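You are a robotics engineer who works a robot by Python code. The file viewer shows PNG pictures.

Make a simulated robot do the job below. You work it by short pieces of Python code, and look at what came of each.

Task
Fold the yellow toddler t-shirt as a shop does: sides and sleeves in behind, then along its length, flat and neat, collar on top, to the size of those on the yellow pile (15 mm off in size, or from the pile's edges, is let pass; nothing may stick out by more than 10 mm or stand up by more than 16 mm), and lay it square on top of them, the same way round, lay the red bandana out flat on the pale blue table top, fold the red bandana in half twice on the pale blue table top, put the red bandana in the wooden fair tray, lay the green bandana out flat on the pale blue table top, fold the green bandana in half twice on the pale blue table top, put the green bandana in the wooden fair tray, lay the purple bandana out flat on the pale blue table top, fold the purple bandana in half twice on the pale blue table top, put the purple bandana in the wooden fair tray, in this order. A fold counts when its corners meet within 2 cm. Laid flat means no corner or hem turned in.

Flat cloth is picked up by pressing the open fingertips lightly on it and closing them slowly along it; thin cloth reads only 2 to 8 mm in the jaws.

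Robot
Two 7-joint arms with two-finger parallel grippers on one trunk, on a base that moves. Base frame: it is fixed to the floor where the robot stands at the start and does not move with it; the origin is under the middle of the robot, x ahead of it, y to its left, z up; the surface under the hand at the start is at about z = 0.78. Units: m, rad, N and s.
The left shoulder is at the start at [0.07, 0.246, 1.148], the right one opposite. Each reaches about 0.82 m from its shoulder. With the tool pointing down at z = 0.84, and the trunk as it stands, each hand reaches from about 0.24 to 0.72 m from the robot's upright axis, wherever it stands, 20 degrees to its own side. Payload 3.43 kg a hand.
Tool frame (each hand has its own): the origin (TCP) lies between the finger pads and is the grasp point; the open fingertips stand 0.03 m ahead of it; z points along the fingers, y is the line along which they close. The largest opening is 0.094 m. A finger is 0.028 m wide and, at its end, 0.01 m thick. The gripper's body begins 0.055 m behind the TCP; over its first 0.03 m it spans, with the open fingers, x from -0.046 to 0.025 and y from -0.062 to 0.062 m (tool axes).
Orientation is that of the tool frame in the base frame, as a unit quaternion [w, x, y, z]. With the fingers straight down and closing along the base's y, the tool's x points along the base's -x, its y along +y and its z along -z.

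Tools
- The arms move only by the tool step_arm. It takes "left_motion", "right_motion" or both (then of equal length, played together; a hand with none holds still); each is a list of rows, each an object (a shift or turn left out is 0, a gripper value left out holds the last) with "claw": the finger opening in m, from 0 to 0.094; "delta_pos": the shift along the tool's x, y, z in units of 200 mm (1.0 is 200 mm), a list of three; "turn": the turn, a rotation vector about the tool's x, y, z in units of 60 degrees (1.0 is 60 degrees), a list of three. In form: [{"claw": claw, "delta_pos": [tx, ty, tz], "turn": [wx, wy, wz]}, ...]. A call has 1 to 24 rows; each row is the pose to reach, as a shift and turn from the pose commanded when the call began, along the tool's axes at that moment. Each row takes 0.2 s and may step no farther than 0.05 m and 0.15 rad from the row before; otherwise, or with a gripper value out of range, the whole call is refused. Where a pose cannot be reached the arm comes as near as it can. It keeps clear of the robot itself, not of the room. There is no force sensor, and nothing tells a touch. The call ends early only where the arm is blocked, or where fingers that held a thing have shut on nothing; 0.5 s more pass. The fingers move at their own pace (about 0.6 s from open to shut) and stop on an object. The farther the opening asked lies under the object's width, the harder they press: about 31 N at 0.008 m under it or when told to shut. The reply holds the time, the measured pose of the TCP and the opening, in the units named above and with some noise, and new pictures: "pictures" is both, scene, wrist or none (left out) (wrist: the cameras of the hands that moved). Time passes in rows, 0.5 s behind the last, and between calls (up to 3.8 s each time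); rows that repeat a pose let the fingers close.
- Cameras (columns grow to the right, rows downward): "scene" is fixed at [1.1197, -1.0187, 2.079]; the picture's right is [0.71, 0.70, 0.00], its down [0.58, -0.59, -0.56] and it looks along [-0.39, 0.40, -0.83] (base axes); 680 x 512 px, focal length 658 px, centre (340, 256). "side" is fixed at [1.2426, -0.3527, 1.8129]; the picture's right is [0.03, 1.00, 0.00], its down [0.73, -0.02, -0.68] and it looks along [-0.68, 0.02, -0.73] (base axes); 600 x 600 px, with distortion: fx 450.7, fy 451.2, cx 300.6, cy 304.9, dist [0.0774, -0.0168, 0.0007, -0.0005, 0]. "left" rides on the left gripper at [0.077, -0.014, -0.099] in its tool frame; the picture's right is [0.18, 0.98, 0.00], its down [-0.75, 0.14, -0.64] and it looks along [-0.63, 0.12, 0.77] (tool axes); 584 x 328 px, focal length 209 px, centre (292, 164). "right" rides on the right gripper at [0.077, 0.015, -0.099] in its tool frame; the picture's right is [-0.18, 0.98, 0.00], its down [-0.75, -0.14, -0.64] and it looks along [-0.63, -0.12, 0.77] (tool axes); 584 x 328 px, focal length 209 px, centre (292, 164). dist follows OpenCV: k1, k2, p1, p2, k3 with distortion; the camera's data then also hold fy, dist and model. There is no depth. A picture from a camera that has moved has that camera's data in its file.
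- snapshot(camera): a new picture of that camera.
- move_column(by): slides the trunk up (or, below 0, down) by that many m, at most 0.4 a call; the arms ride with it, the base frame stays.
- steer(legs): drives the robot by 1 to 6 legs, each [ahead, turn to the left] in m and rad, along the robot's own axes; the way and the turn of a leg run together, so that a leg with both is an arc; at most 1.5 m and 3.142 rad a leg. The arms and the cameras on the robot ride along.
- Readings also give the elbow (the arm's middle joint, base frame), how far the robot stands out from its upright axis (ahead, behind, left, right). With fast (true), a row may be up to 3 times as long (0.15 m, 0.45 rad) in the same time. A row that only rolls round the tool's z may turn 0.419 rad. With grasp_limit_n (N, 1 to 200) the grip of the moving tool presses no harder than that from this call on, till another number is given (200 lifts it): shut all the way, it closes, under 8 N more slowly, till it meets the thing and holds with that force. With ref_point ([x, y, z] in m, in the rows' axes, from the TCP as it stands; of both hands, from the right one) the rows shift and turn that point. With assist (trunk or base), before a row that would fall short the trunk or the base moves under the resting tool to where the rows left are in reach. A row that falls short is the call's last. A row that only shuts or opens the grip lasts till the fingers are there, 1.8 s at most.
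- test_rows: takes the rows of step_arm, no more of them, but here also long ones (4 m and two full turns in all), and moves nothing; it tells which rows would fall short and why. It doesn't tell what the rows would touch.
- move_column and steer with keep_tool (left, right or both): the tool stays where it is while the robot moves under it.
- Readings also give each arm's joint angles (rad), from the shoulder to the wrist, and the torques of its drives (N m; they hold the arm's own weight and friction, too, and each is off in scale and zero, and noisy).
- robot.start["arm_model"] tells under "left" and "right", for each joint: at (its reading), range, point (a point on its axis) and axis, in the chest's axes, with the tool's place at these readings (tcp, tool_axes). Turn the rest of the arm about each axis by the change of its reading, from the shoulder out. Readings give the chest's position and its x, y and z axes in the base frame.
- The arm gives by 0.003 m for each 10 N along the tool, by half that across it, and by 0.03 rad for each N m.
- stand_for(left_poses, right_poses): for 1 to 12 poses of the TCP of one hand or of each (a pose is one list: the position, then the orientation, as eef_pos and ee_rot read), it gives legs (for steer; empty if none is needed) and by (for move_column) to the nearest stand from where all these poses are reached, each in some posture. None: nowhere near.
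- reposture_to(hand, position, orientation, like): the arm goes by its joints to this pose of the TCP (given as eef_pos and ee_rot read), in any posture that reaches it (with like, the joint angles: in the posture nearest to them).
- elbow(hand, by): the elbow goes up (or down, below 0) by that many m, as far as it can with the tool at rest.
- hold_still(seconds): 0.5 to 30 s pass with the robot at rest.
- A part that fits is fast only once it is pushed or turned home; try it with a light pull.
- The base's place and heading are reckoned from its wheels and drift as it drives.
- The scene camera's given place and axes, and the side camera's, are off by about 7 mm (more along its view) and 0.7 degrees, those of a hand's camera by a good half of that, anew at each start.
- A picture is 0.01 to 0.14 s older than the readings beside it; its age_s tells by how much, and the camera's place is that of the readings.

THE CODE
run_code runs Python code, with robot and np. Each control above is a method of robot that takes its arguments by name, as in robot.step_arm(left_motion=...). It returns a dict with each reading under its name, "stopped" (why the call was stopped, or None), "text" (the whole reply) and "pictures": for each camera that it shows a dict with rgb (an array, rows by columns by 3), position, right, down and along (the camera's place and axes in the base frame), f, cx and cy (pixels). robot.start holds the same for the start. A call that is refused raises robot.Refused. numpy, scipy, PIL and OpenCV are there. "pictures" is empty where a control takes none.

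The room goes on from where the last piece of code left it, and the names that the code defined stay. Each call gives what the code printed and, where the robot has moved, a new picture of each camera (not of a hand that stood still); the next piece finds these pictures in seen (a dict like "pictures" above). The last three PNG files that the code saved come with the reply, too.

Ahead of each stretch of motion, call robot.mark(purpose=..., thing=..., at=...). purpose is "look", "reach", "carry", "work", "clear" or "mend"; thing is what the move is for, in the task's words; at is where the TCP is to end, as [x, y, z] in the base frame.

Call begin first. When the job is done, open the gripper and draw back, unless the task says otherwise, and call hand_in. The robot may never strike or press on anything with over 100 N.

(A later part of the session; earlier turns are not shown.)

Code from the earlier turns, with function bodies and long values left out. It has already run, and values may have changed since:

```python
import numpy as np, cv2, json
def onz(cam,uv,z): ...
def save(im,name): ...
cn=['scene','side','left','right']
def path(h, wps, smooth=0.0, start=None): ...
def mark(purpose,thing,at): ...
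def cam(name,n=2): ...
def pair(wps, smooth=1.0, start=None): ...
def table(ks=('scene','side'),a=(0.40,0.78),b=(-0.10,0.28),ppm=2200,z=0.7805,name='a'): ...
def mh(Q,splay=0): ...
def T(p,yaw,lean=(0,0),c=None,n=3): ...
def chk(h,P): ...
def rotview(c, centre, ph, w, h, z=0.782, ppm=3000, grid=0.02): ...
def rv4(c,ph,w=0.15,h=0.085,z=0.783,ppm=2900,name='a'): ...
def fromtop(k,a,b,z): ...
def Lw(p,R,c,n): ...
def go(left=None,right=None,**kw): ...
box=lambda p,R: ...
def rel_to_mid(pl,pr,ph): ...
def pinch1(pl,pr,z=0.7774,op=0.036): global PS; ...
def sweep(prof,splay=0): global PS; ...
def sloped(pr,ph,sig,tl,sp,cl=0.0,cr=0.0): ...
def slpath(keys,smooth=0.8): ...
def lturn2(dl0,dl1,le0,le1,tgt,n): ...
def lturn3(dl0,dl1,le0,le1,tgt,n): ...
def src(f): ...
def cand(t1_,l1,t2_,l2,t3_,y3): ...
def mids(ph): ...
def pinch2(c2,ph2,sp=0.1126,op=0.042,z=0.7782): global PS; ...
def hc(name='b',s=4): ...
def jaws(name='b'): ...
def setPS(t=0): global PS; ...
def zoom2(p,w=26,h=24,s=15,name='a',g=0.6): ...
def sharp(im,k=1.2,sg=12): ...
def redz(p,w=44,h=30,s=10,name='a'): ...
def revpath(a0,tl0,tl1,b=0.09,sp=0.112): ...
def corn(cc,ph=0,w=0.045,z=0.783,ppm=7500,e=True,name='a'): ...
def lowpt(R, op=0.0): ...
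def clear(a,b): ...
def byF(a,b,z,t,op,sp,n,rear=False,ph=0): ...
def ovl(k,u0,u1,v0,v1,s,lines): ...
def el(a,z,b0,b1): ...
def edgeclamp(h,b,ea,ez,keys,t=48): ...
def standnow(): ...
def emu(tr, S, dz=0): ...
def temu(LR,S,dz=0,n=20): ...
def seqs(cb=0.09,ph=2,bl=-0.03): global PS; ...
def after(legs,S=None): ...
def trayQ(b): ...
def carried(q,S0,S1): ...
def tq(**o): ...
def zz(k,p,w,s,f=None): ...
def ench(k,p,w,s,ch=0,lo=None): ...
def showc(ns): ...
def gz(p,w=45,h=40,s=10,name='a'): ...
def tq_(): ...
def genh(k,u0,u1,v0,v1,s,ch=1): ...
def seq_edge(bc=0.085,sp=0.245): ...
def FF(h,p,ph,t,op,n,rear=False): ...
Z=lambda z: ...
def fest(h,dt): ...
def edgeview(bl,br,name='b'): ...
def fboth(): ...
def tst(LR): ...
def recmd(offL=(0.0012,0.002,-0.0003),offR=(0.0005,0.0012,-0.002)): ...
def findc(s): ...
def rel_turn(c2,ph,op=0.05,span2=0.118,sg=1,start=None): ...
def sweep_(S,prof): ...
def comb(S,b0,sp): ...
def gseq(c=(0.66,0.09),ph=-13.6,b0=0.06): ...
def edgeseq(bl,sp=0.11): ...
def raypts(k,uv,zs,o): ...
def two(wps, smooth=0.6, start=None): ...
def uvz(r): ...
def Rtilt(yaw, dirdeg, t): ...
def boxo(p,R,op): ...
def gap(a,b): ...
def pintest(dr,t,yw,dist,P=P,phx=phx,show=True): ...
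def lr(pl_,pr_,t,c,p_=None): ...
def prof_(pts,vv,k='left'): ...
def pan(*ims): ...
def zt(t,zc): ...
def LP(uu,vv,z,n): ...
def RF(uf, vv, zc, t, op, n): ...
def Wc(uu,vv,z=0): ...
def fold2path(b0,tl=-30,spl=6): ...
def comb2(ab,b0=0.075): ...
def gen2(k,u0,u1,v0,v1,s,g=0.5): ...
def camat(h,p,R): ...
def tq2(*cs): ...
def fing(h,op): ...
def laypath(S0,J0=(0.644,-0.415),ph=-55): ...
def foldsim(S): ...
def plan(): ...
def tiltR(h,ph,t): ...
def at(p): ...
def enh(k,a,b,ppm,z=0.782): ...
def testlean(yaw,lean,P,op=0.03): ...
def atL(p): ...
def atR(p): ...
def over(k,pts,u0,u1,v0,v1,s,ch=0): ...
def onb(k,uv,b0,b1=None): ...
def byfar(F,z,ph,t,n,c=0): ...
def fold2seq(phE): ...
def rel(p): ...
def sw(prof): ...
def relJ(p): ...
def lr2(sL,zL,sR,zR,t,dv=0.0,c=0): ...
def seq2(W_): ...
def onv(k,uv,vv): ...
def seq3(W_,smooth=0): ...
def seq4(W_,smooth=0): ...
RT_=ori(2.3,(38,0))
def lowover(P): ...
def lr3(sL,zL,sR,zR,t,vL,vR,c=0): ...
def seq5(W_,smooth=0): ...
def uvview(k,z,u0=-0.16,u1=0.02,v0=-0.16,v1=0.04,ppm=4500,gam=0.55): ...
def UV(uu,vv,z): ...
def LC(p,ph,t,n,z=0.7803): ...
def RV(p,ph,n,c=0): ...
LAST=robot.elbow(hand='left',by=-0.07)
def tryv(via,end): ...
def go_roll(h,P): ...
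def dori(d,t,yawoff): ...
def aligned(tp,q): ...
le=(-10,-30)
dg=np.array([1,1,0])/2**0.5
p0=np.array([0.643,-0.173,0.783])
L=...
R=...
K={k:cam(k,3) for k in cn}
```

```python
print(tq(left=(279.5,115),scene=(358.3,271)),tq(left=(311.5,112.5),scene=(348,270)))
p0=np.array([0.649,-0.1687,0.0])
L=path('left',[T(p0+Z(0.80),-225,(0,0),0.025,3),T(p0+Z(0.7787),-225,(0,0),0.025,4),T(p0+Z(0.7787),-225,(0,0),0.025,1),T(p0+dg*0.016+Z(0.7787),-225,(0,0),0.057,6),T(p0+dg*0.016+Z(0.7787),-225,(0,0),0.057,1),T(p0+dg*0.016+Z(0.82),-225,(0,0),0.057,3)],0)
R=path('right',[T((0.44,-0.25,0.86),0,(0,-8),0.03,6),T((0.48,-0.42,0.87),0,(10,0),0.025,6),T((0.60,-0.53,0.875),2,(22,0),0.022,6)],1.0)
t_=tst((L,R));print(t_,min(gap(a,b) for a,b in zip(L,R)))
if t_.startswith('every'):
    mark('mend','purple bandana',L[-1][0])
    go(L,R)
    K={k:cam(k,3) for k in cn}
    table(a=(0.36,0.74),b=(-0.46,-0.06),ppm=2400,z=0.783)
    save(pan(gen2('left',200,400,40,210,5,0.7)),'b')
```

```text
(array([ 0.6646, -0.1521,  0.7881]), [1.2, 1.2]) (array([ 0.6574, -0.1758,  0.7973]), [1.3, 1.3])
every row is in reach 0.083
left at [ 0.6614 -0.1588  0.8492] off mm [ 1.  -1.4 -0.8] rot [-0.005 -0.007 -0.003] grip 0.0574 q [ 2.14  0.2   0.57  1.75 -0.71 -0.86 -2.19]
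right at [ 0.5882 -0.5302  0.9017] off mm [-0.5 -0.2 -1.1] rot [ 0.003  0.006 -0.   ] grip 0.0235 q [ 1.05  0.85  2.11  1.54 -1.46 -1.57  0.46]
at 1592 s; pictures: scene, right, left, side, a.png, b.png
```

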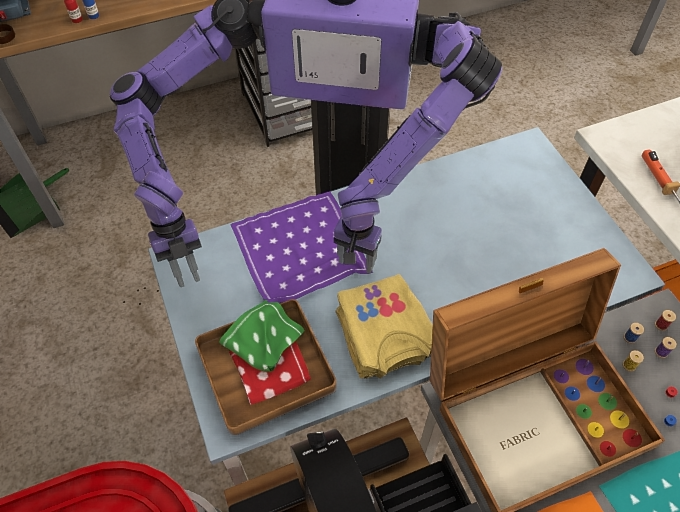

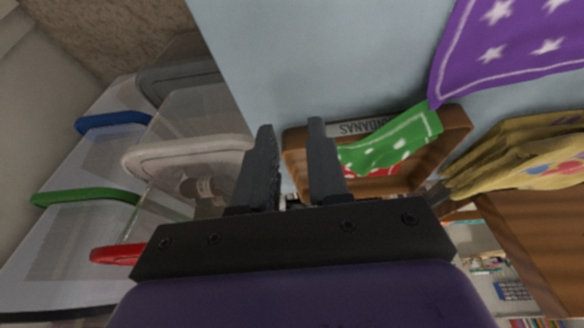

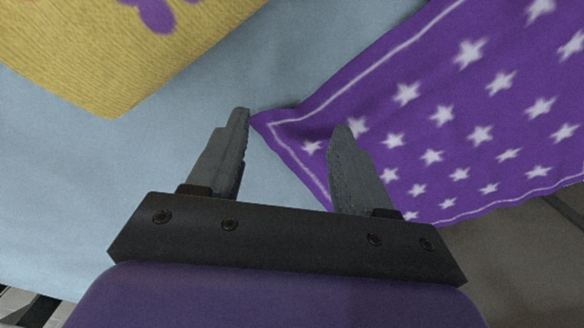

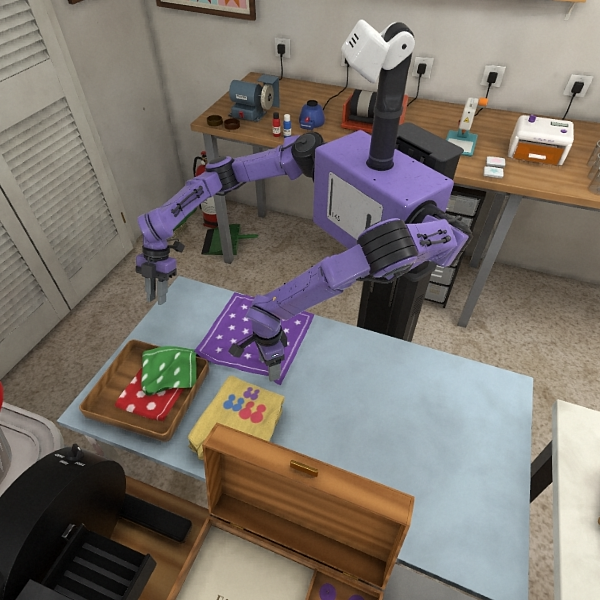

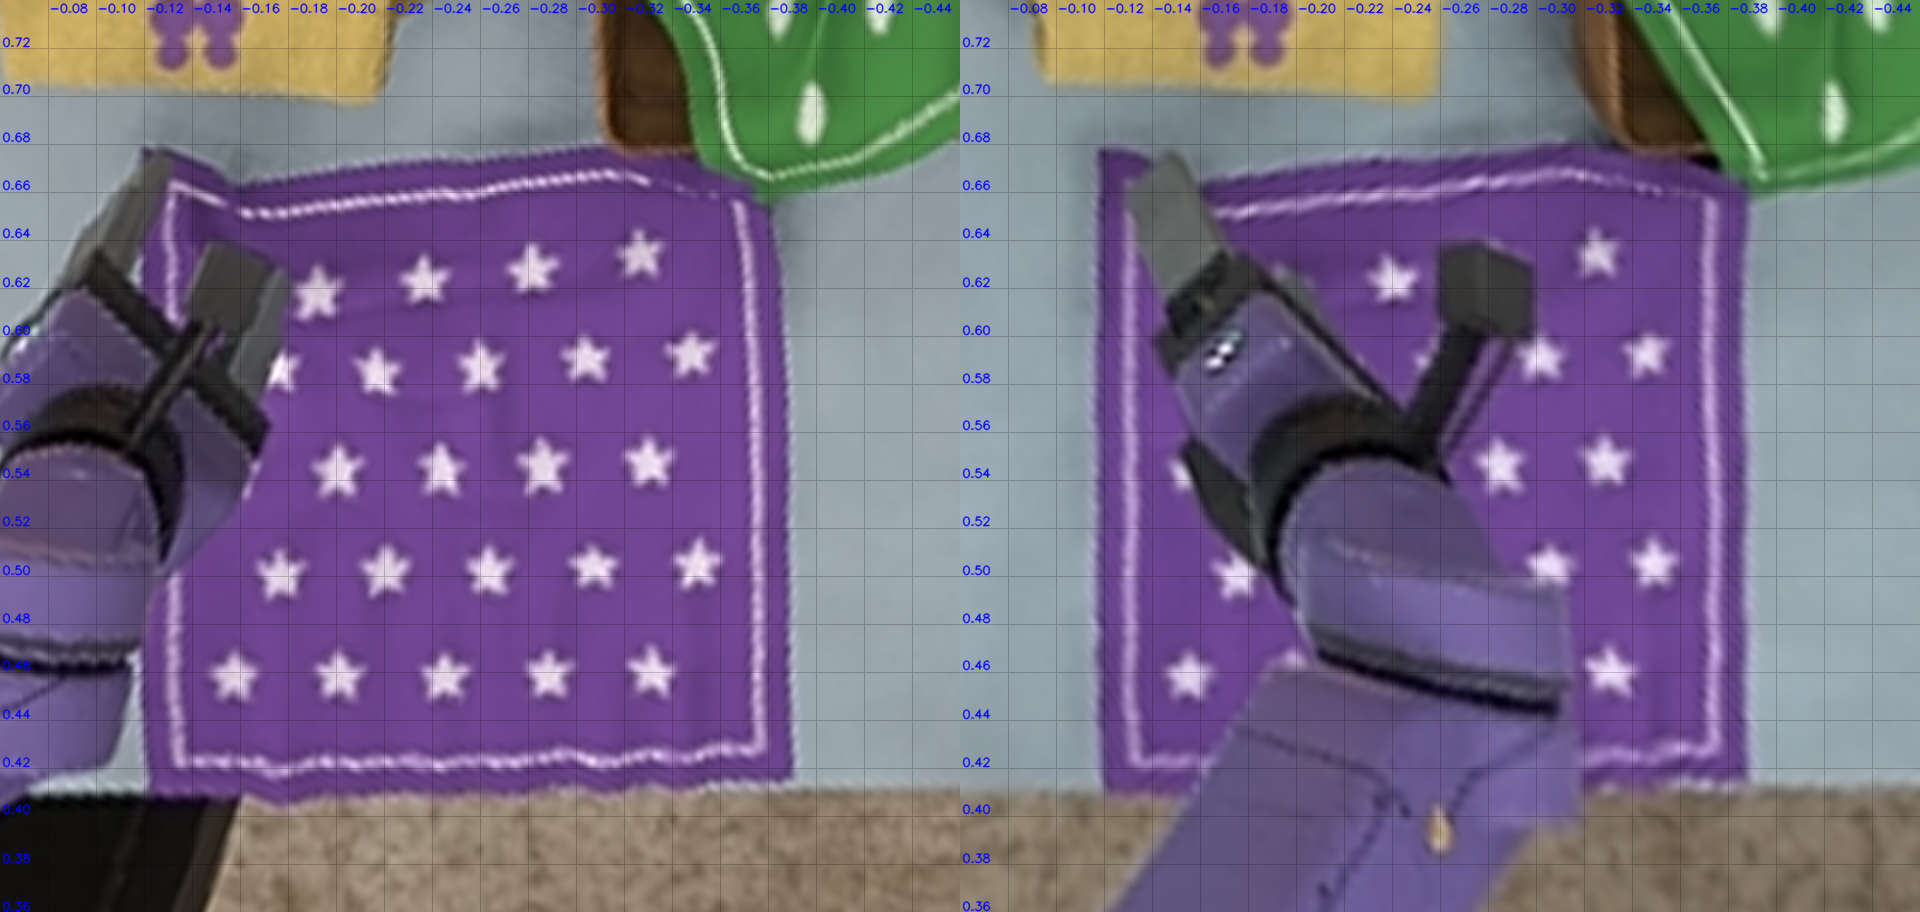

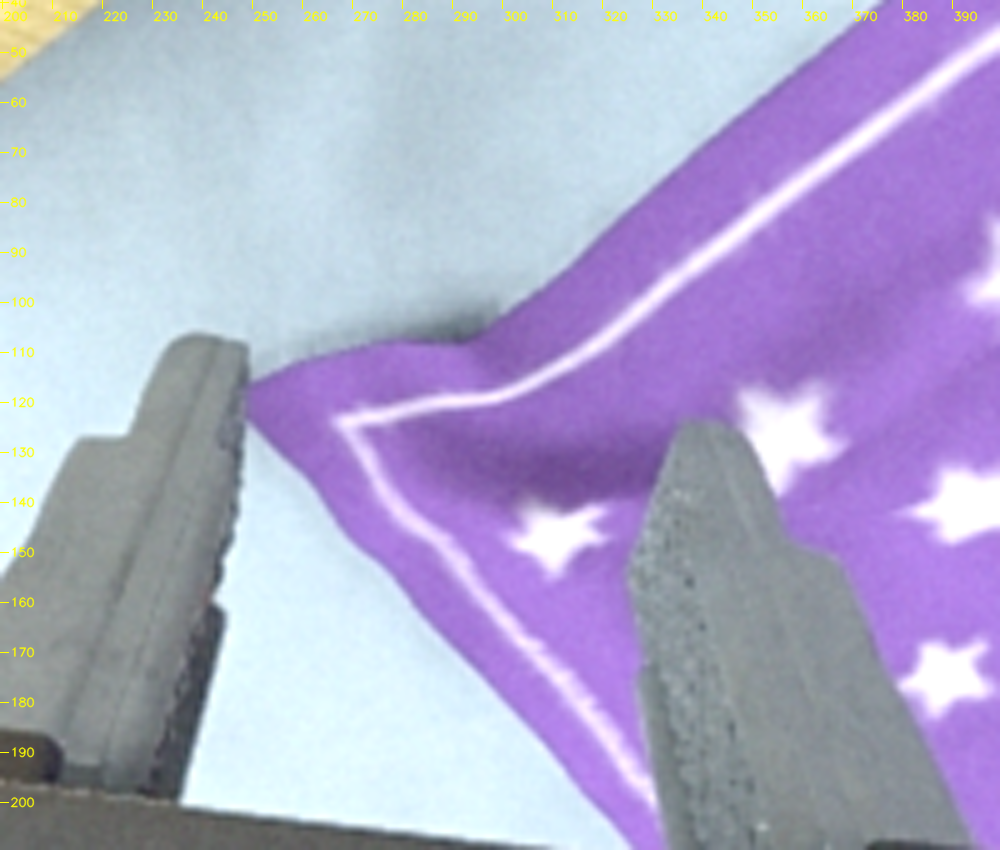

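```python
print(src(findc));print(src(showc))
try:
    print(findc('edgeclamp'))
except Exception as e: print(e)
table(a=(0.62,0.96),b=(-0.60,-0.27),ppm=2900,z=0.805,name='a')
save(gen2('right',270,490,70,215,8,0.7),'b')
```

```text
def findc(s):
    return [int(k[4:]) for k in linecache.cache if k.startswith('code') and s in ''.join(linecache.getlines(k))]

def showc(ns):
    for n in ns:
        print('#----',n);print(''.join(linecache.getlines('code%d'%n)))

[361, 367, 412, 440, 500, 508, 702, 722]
at 1592 s; pictures: a.png, b.png
```

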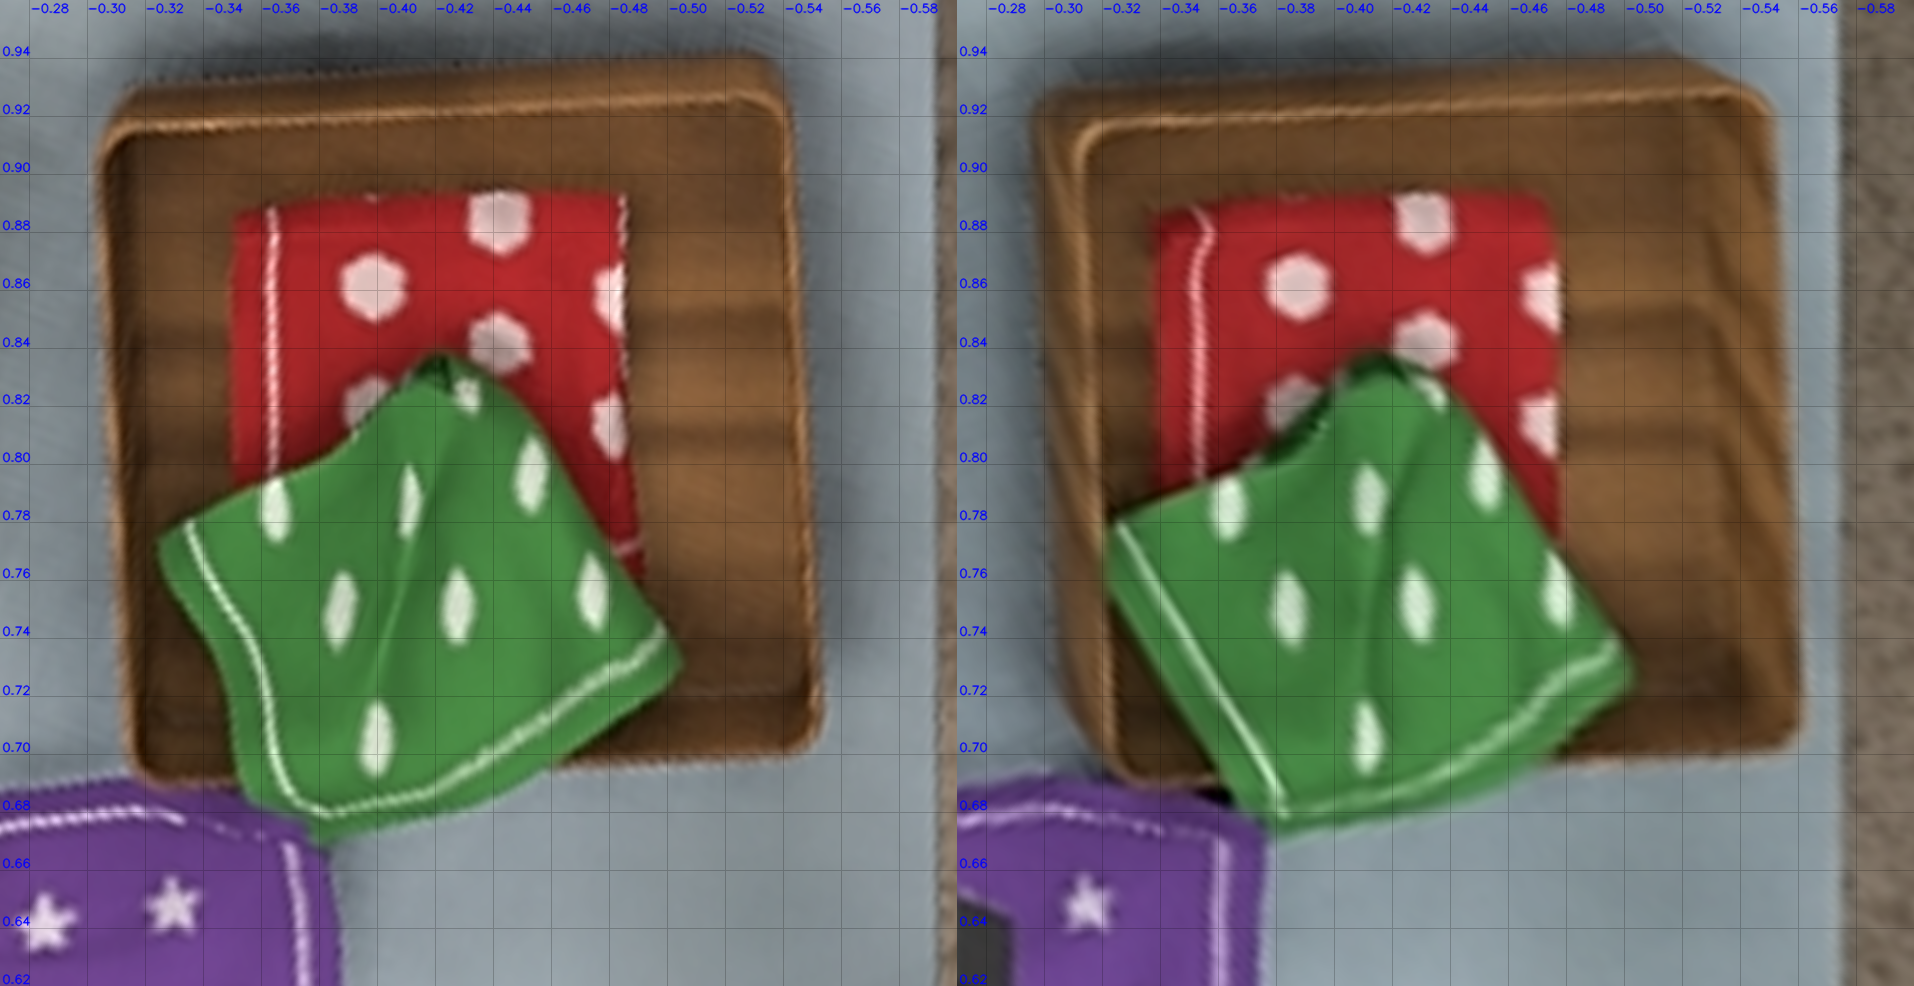

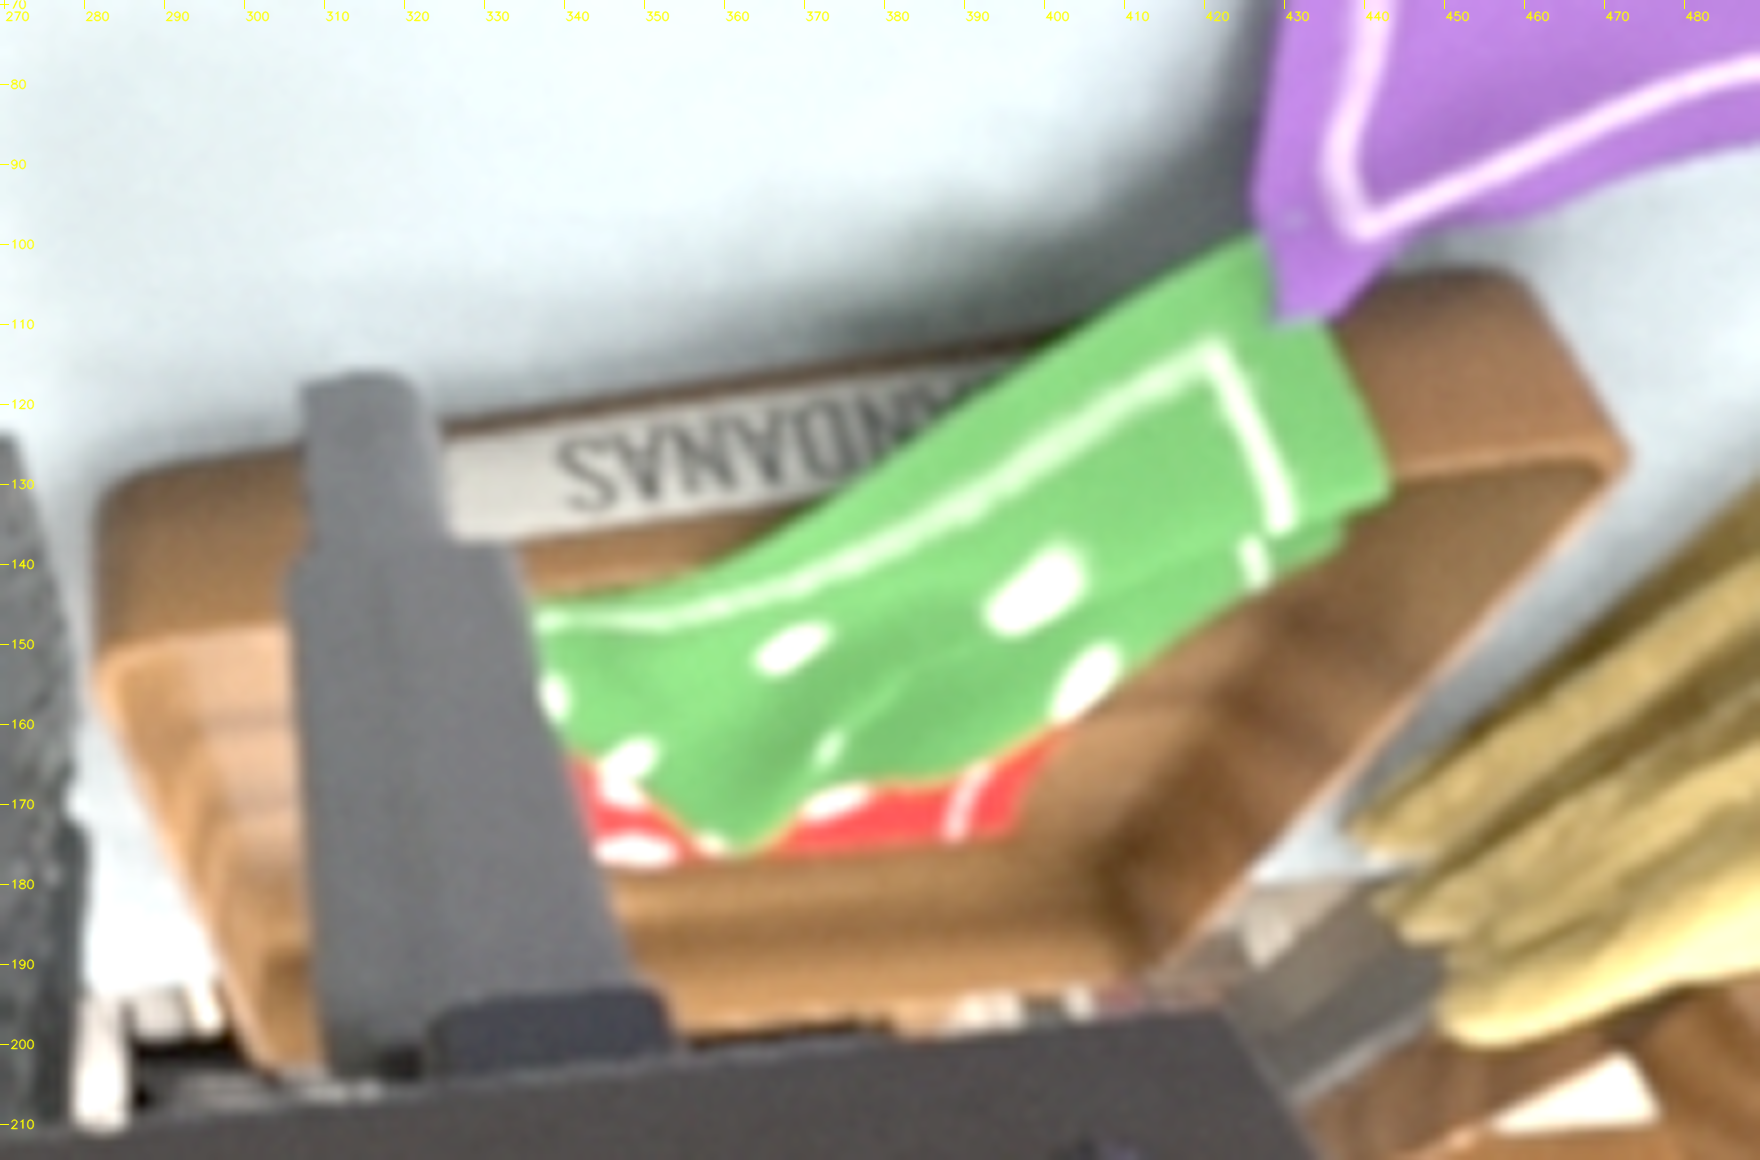

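```python
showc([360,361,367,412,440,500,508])
print('J',tq(right=(427,101),scene=(266.5,299.5)))
```

```text
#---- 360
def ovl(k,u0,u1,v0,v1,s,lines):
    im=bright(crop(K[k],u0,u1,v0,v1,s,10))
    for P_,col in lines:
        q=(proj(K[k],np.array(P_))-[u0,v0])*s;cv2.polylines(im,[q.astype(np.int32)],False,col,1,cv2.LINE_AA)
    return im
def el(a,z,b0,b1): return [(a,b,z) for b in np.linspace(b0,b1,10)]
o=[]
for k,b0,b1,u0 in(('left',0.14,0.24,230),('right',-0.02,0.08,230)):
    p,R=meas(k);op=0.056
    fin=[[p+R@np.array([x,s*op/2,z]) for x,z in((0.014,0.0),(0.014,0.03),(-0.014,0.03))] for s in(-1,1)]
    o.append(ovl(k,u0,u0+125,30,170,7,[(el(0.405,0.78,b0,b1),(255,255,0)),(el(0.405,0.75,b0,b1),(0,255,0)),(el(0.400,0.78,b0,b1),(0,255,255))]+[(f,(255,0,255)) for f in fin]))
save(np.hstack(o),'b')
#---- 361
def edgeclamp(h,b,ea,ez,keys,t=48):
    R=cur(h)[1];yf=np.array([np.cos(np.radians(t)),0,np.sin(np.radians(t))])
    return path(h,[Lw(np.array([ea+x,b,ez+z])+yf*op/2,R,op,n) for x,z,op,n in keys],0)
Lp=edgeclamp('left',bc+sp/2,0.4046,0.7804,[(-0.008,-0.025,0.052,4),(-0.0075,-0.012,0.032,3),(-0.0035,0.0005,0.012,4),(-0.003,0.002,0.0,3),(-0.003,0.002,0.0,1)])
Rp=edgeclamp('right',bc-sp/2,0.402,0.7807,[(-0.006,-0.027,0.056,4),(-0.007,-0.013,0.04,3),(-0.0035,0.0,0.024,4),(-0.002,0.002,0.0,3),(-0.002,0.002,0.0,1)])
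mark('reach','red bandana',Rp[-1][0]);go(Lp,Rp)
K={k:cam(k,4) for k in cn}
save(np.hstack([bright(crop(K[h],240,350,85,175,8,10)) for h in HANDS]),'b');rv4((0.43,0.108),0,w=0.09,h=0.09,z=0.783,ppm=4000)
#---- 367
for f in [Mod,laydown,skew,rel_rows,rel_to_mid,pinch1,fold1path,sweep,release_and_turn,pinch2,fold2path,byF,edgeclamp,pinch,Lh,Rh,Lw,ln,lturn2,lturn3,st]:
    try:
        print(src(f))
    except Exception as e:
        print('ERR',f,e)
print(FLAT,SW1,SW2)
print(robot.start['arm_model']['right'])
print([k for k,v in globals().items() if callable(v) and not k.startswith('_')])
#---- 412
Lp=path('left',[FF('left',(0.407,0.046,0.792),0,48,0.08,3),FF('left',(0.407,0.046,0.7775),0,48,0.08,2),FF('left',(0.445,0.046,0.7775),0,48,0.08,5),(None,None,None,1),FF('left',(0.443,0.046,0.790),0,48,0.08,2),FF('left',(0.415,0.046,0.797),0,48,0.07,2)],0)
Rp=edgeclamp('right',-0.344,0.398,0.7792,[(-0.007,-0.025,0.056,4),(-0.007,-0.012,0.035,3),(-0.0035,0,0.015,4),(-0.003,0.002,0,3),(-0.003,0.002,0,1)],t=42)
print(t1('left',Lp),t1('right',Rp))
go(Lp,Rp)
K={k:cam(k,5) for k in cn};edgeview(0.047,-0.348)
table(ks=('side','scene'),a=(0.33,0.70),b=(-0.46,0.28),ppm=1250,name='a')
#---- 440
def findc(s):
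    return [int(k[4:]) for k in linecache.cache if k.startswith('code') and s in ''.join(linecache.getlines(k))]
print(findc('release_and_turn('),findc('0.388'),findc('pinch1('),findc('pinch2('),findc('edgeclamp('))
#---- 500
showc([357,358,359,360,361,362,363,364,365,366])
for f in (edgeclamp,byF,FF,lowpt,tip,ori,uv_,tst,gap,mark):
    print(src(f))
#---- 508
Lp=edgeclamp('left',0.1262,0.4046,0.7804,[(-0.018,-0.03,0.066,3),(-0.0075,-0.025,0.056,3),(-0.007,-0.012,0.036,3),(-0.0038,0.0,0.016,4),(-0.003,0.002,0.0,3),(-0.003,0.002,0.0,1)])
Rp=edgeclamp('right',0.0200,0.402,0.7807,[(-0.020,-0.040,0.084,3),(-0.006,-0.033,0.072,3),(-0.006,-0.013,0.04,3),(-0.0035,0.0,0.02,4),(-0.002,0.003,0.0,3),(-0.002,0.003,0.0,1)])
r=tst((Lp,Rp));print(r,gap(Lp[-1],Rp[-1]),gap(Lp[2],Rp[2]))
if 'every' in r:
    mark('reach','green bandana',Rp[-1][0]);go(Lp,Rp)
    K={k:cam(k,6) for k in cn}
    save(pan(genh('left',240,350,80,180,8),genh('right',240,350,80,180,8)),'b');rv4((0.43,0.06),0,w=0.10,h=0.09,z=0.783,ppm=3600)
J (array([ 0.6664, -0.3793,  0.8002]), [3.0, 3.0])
at 1592 s; pictures: none, as the robot has not moved
```

```python
ns=findc('RT_');print(ns);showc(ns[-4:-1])
for uv in [(282,153),(290,176),(298,196)]:print(uv,np.round(onz(K['right'],np.array(uv,float),0.817),4))
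print(np.round(onz(K['right'],np.array((295,149.5)),0.817),4),np.round(onz(K['right'],np.array((460,127)),0.817),4))
```

```text
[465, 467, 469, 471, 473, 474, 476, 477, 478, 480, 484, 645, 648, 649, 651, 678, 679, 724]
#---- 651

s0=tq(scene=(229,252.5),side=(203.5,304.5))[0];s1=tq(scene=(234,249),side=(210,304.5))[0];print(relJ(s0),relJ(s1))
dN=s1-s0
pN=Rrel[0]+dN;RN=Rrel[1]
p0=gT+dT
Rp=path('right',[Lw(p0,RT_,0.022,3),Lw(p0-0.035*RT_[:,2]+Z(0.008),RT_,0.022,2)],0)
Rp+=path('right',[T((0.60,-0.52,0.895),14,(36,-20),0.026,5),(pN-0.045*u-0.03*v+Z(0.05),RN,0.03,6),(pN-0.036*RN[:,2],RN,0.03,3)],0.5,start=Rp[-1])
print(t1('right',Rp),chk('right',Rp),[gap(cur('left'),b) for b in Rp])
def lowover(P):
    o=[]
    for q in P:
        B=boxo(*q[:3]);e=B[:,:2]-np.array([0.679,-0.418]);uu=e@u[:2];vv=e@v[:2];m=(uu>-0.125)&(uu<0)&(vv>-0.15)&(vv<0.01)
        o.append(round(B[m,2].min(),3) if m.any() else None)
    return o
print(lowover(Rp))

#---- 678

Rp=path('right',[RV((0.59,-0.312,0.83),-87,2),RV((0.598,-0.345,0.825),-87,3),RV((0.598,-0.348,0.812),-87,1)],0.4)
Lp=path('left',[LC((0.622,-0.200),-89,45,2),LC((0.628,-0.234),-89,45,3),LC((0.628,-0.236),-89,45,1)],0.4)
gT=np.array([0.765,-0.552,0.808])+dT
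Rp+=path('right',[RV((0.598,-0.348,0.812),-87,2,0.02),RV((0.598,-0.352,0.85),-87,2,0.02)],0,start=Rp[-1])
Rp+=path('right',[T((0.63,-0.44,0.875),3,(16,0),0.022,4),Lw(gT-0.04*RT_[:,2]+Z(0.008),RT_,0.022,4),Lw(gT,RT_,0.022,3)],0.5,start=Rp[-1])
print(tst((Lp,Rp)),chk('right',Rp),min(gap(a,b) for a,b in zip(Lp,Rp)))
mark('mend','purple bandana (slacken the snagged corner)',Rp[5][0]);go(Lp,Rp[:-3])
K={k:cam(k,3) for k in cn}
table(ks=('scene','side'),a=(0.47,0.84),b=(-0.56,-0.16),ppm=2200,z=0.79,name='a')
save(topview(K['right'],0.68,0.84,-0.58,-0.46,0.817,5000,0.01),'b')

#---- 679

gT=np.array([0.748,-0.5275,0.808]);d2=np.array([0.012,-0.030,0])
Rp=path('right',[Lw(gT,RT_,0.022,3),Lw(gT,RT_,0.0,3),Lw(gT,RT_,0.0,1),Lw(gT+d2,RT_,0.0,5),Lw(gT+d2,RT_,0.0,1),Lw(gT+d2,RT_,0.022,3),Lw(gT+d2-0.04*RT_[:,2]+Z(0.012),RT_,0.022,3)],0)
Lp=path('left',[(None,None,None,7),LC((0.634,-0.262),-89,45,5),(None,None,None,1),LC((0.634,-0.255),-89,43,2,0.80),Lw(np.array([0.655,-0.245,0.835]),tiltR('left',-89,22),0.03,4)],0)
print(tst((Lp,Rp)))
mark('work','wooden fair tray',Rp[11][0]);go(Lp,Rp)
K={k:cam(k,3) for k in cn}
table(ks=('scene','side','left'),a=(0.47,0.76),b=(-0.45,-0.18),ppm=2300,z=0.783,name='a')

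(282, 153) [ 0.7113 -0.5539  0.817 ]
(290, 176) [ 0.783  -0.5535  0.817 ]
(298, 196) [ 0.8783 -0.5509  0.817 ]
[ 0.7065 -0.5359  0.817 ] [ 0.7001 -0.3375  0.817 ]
at 1592 s; pictures: none, as the robot has not moved
```

```python
gT=np.array([0.760,-0.556,0.808]);d2=np.array([-0.032,0.002,0]);pd=np.array([0.458,-0.255,0])
Rp=path('right',[Lw(gT-0.04*RT_[:,2]+Z(0.008),RT_,0.022,6),Lw(gT,RT_,0.022,4)],0.4)
Rp+=path('right',[Lw(gT,RT_,0.0,3),Lw(gT,RT_,0.0,1),Lw(gT+d2,RT_,0.0,5),Lw(gT+d2,RT_,0.0,1),Lw(gT+d2,RT_,0.022,3),Lw(gT+d2-0.04*RT_[:,2]+Z(0.02),RT_,0.03,3)],0,start=Rp[-1])
Lp=path('left',[T(pd+[0.03,0.015,0.825],-186,(0,0),0.085,7),T(pd+Z(0.795),-180,(0,0),0.09,3)],0.6)
Lp+=path('left',[T(pd+Z(0.7785),-180,(0,0),0.09,3),T(pd+Z(0.7785),-180,(0,0),0.09,1),T(pd+d2+Z(0.7785),-180,(0,0),0.09,5),T(pd+d2+Z(0.7785),-180,(0,0),0.09,1),T(pd+d2+Z(0.80),-180,(0,0),0.09,2),T(pd+d2+[0.01,0.03,0.85],-160,(0,0),0.08,4)],0,start=Lp[-1])
t_=tst((Lp,Rp));print(t_,len(Lp),len(Rp),chk('left',Lp),chk('right',Rp),min(gap(a,b) for a,b in zip(Lp,Rp)))
if t_.startswith('every'):
    mark('work','purple bandana (draw its hem over the table edge, tray alongside)',Lp[19][0]);go(Lp,Rp)
    K={k:cam(k,3) for k in cn}
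    table(a=(0.34,0.74),b=(-0.58,-0.08),ppm=1900,z=0.783)
```

```text
every row is in reach 26 26 [0.027 0.097] [0.022 0.047] 0.205
left at [ 0.4365 -0.2231  0.879 ] off mm [ 0.5 -0.1 -1. ] rot [-0.006 -0.002  0.001] grip 0.0795 q [ 2.18 -0.12  0.97  1.92 -0.81 -0.95 -0.36]
right at [ 0.6833 -0.5538  0.8817] off mm [-1.6  0.2 -1.5] rot [-0.002  0.005 -0.002] grip 0.0302 q [ 1.08  0.65  2.08  1.2  -1.62 -1.11  0.13]
at 1600 s; pictures: scene, right, left, side, a.png
```

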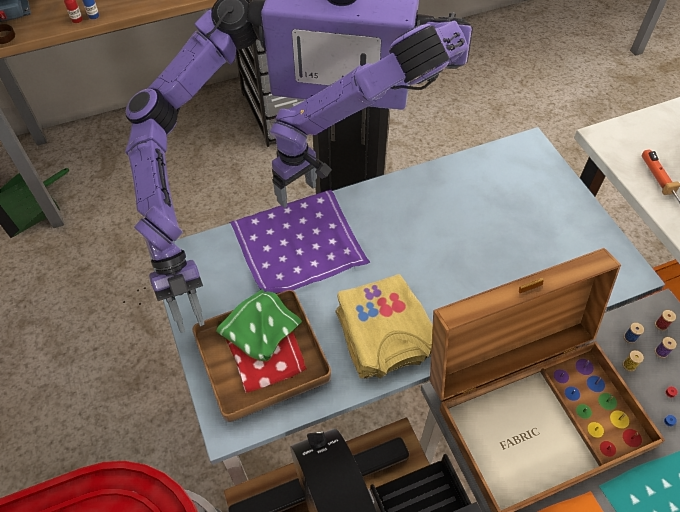

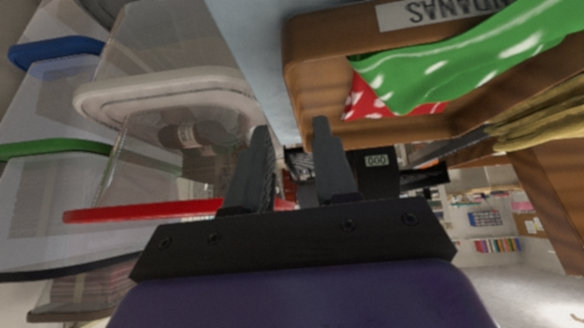

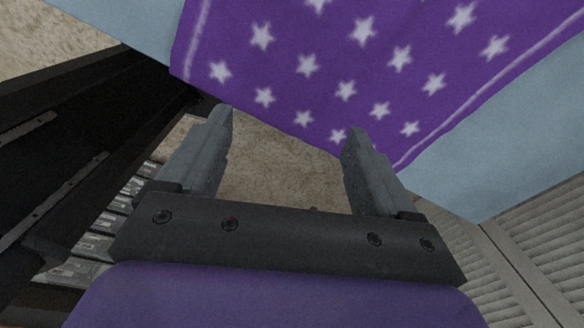

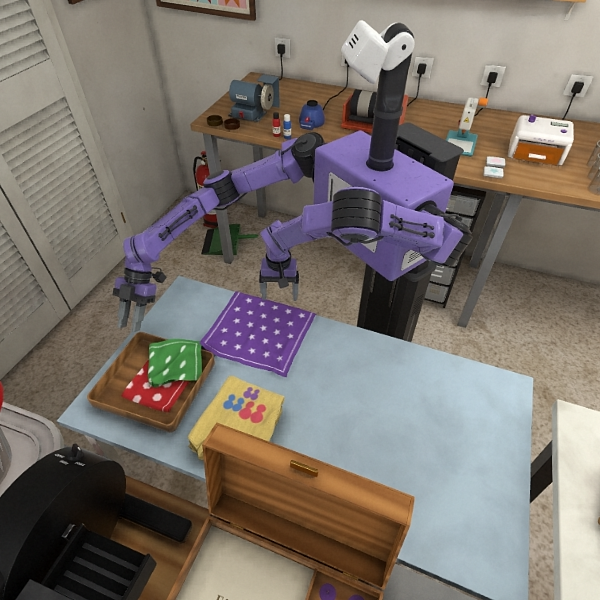

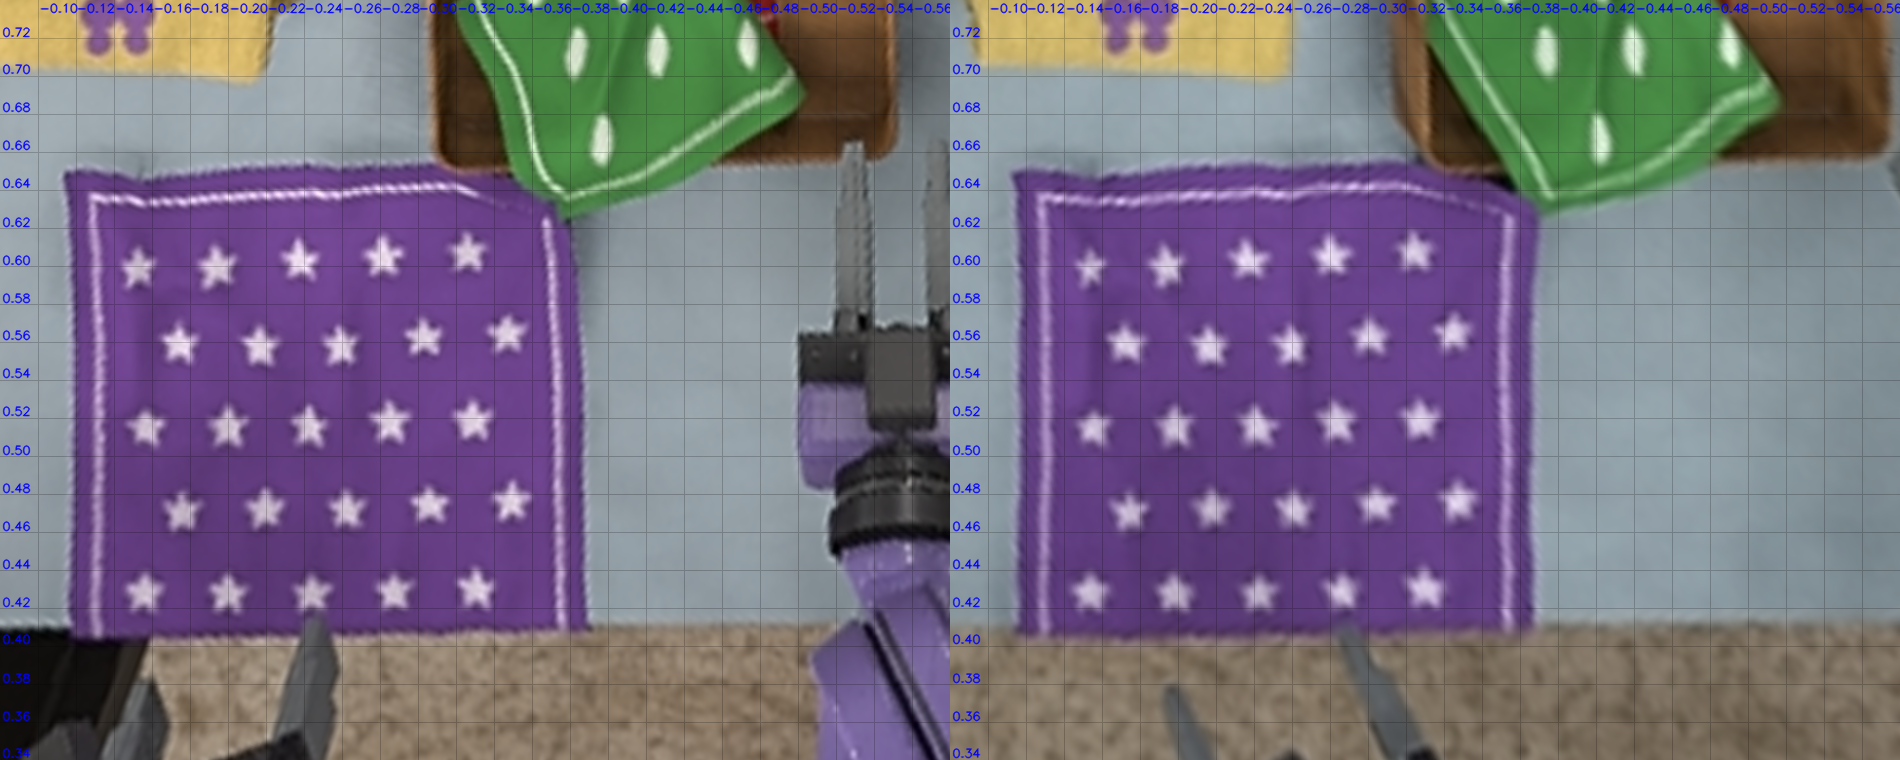

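```python
def cfold(bc,sp,t0=48,t1_=-22):
    W_=[((0.40,bc,0.81),0,sp,25,0.06,1),((0.408,bc,0.772),0,sp,t0,0.07,1),((0.402,bc,0.783),0,sp,t0,0,1),((0.44,bc,0.84),0,sp,t0-8,0,1),((0.50,bc,0.895),0,sp,20,0,2),((0.55,bc,0.87),0,sp,0,0,1),((0.60,bc,0.825),0,sp,t1_*0.7,0,1),((0.628,bc,0.797),0,sp,t1_,0,1),((0.645,bc,0.83),0,sp,t1_+4,0.03,1)]
    return mh(pair(W_,0,start=[0.45,bc,0.86,0,sp,5,0.05]),0.5)
print(standnow(),LAST['trunk travel left (down, up)'],LAST['stands out'])
for S in [(0.06,-0.34,0),(0.10,-0.34,0),(0.14,-0.34,0)]:
  for dz in (0.10,0.18,0.26):
    a_=temu(cfold(-0.25,0.228),S,dz);b_=temu(cfold(-0.45,0.106),S,dz)
    print(S,dz,'|',a_[:130],'|',b_[:130])
```

```text
[ 1.94160739e-01  4.38213286e-03 -3.13495772e+01  1.13650000e+00] [-0.717, 0.123] [0.75, 0.27, 0.31, 0.48]
(0.06, -0.34, 0) 0.1 | right hand would fall short: row 9, 10 (row 9: the arm is stretched; short by 0.027 m and 0.07 rad; the last pose is in reach with | left hand would fall short: row 8, 9, 10 (row 8: joint 2 at its end (1 is at the shoulder); short by 0.01 m and 0.035 rad; no clea
(0.06, -0.34, 0) 0.18 | left hand would fall short: row 9, 10 (row 9: joint 5 at its end (1 is at the shoulder); short by 0.026 m and 0.07 rad; the last p | left hand would fall short: row 8, 9, 10 (row 8: the arm is stretched; short by 0.031 m and 0.105 rad; no clear posture reaches th
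(0.06, -0.34, 0) 0.26 | left hand would fall short: row 8, 9, 10 (row 8: joint 5 at its end (1 is at the shoulder); short by 0.01 m and 0.035 rad; the las | left hand would fall short: row 8, 9, 10 (row 8: the arm is stretched; short by 0.059 m and 0.209 rad; no clear posture reaches th
(0.1, -0.34, 0) 0.1 | every row is in reach | left hand would fall short: row 9, 10 (row 9: the arm is stretched; short by 0.028 m and 0.07 rad; the last pose is in reach with 
(0.1, -0.34, 0) 0.18 | right hand would fall short: row 9, 10 (row 9: the arm is stretched; short by 0.027 m and 0.07 rad; the last pose is in reach with | left hand would fall short: row 8, 9, 10 (row 8: the arm is stretched; short by 0.009 m and 0.035 rad; the last pose is in reach w
(0.1, -0.34, 0) 0.26 | left hand would fall short: row 9, 10 (row 9: joint 5 at its end (1 is at the shoulder); short by 0.032 m and 0.087 rad; the last  | left hand would fall short: row 8, 9, 10 (row 8: the arm is stretched; short by 0.038 m and 0.14 rad; the last pose is in reach wi
(0.14, -0.34, 0) 0.1 | left hand would fall short: row 1, 4, 5, 6, 7 (row 1: joint 4 at its end (1 is at the shoulder); short by 0.076 m and 0.192 rad; a | left hand would fall short: row 9 (row 9: the arm is stretched; short by 0.004 m and 0.017 rad; another posture of the arm reaches
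(0.14, -0.34, 0) 0.18 | right hand would fall short: row 9 (row 9: the arm is stretched; short by 0.004 m and 0.017 rad; another posture of the arm reache | left hand would fall short: row 9, 10 (row 9: the arm is stretched; short by 0.031 m and 0.087 rad; the last pose is in reach with
(0.14, -0.34, 0) 0.26 | left hand would fall short: row 9 (row 9: joint 5 at its end (1 is at the shoulder); short by 0.011 m and 0.035 rad; another postu | left hand would fall short: row 2, 8, 9, 10 (row 2: the arm would meet the robot's body; short by 0.006 m and 0.052 rad; the last
at 1600 s; pictures: scene, side
```

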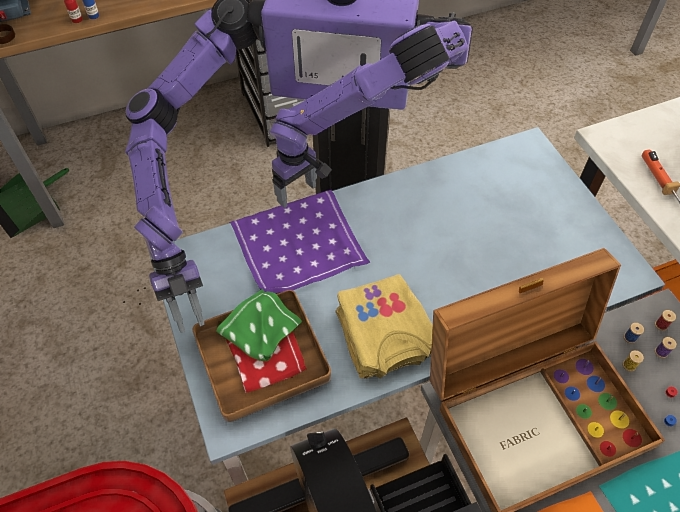

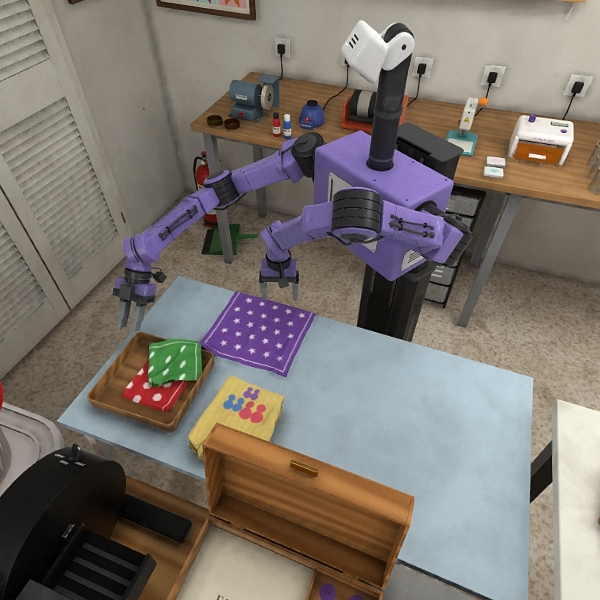

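```python
def short(t): return 'OK' if t.startswith('every') else t.replace(' hand would fall short','').replace('(1 is at the shoulder)','')[:75]
for S in [(0.10,-0.30,0),(0.12,-0.30,0),(0.12,-0.34,0),(0.12,-0.38,0),(0.12,-0.30,-10),(0.12,-0.34,-10),(0.12,-0.38,-8)]:
  for dz in (0.03,0.10):
    a_=temu(cfold(-0.25,0.228),S,dz);b_=temu(cfold(-0.45,0.106),S,dz)
    print(S,dz,'|',short(a_),'|',short(b_))
```

```text
(0.1, -0.3, 0) 0.03 | left: row 1, 2, 3, 4, 5, 6 (row 1: joint 4 at its end ; short by 0.063 m an | left: row 4, 5, 9, 10 (row 4: the arm would meet the robot's body; short by
(0.1, -0.3, 0) 0.1 | OK | left: row 8, 9, 10 (row 8: the arm would meet the robot's body; short by 0.
(0.12, -0.3, 0) 0.03 | left: row 1, 2, 3, 4, 5, 6 (row 1: joint 4 at its end ; short by 0.08 m and | left: row 2, 3, 4, 9, 10 (row 2: the arm would meet the robot's body; short
(0.12, -0.3, 0) 0.1 | OK | left: row 9, 10 (row 9: the arm would meet the robot's body; short by 0.035
(0.12, -0.34, 0) 0.03 | left: row 1, 2, 3, 4, 5, 6 (row 1: joint 4 at its end ; short by 0.115 m an | left: row 2, 3, 4 (row 2: the arm would meet the robot's body; short by 0.0
(0.12, -0.34, 0) 0.1 | OK | left: row 9, 10 (row 9: the arm is stretched; short by 0.016 m and 0.035 ra
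(0.12, -0.38, 0) 0.03 | left: row 1, 2, 3, 4, 5, 6, 7 (row 1: joint 4 at its end ; short by 0.149 m | left: row 2, 3, 4 (row 2: the arm would meet the robot's body; short by 0.0
(0.12, -0.38, 0) 0.1 | left: row 1, 5, 6 (row 1: joint 4 at its end ; short by 0.095 m and 0.209 r | OK
(0.12, -0.3, -10) 0.03 | left: row 1, 2, 3, 4, 5, 6, 7 (row 1: joint 4 at its end ; short by 0.134 m | left: row 4, 5, 6, 7 (row 4: the arm would meet the robot's body; short by 
(0.12, -0.3, -10) 0.1 | left: row 1, 4, 5, 6, 7 (row 1: joint 4 at its end ; short by 0.089 m and 0 | OK
(0.12, -0.34, -10) 0.03 | left: row 1, 2, 3, 4, 5, 6, 7 (row 1: joint 4 at its end ; short by 0.172 m | left: row 2, 3, 4 (row 2: the arm would meet the robot's body; short by 0.0
(0.12, -0.34, -10) 0.1 | left: row 1, 2, 3, 4, 5, 6, 7 (row 1: joint 4 at its end ; short by 0.148 m | OK
(0.12, -0.38, -8) 0.03 | left: row 1, 2, 3, 4, 5, 6, 7 (row 1: joint 4 at its end ; short by 0.198 m | left: row 2, 3, 4 (row 2: the arm would meet the robot's body; short by 0.0
(0.12, -0.38, -8) 0.1 | left: row 1, 2, 3, 4, 5, 6, 7 (row 1: joint 4 at its end ; short by 0.177 m | OK
at 1600 s; pictures: scene, side
```

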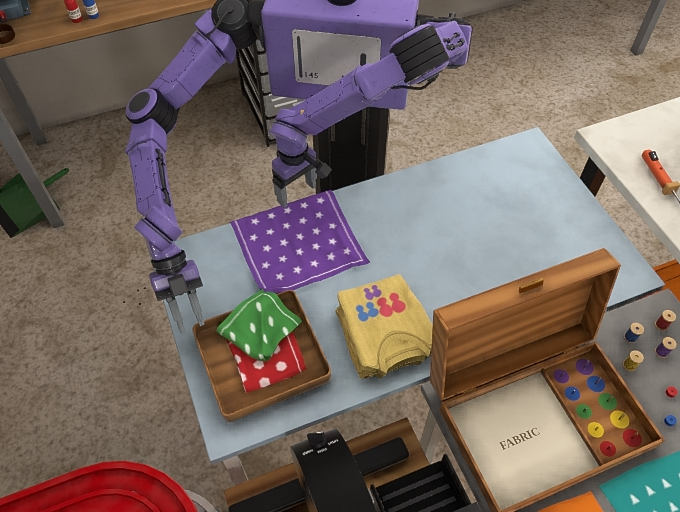

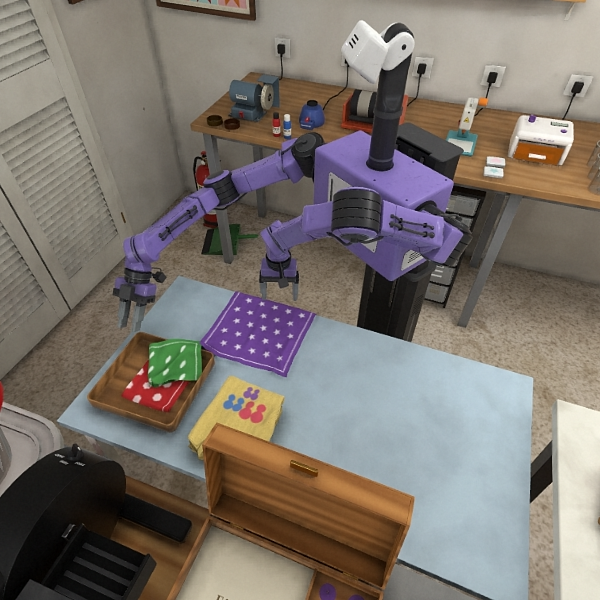

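```python
import linecache
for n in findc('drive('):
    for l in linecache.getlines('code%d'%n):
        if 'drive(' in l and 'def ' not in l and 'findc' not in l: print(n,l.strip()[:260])
save(pan(cv2.resize(gen2('side',230,480,200,400,1,0.6),None,fx=3.5,fy=3.5),cv2.resize(gen2('scene',0,420,0,300,1,0.6),None,fx=2.4,fy=2.4)),'a')
```

```text
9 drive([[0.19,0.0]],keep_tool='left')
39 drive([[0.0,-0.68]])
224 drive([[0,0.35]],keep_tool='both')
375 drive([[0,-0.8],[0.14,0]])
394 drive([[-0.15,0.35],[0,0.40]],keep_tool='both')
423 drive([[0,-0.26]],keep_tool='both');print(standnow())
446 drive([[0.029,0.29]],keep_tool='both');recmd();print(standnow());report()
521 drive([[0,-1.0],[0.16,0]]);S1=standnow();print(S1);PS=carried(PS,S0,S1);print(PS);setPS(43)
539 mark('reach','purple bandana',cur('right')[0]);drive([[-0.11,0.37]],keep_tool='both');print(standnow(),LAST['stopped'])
at 1600 s; pictures: a.png
```

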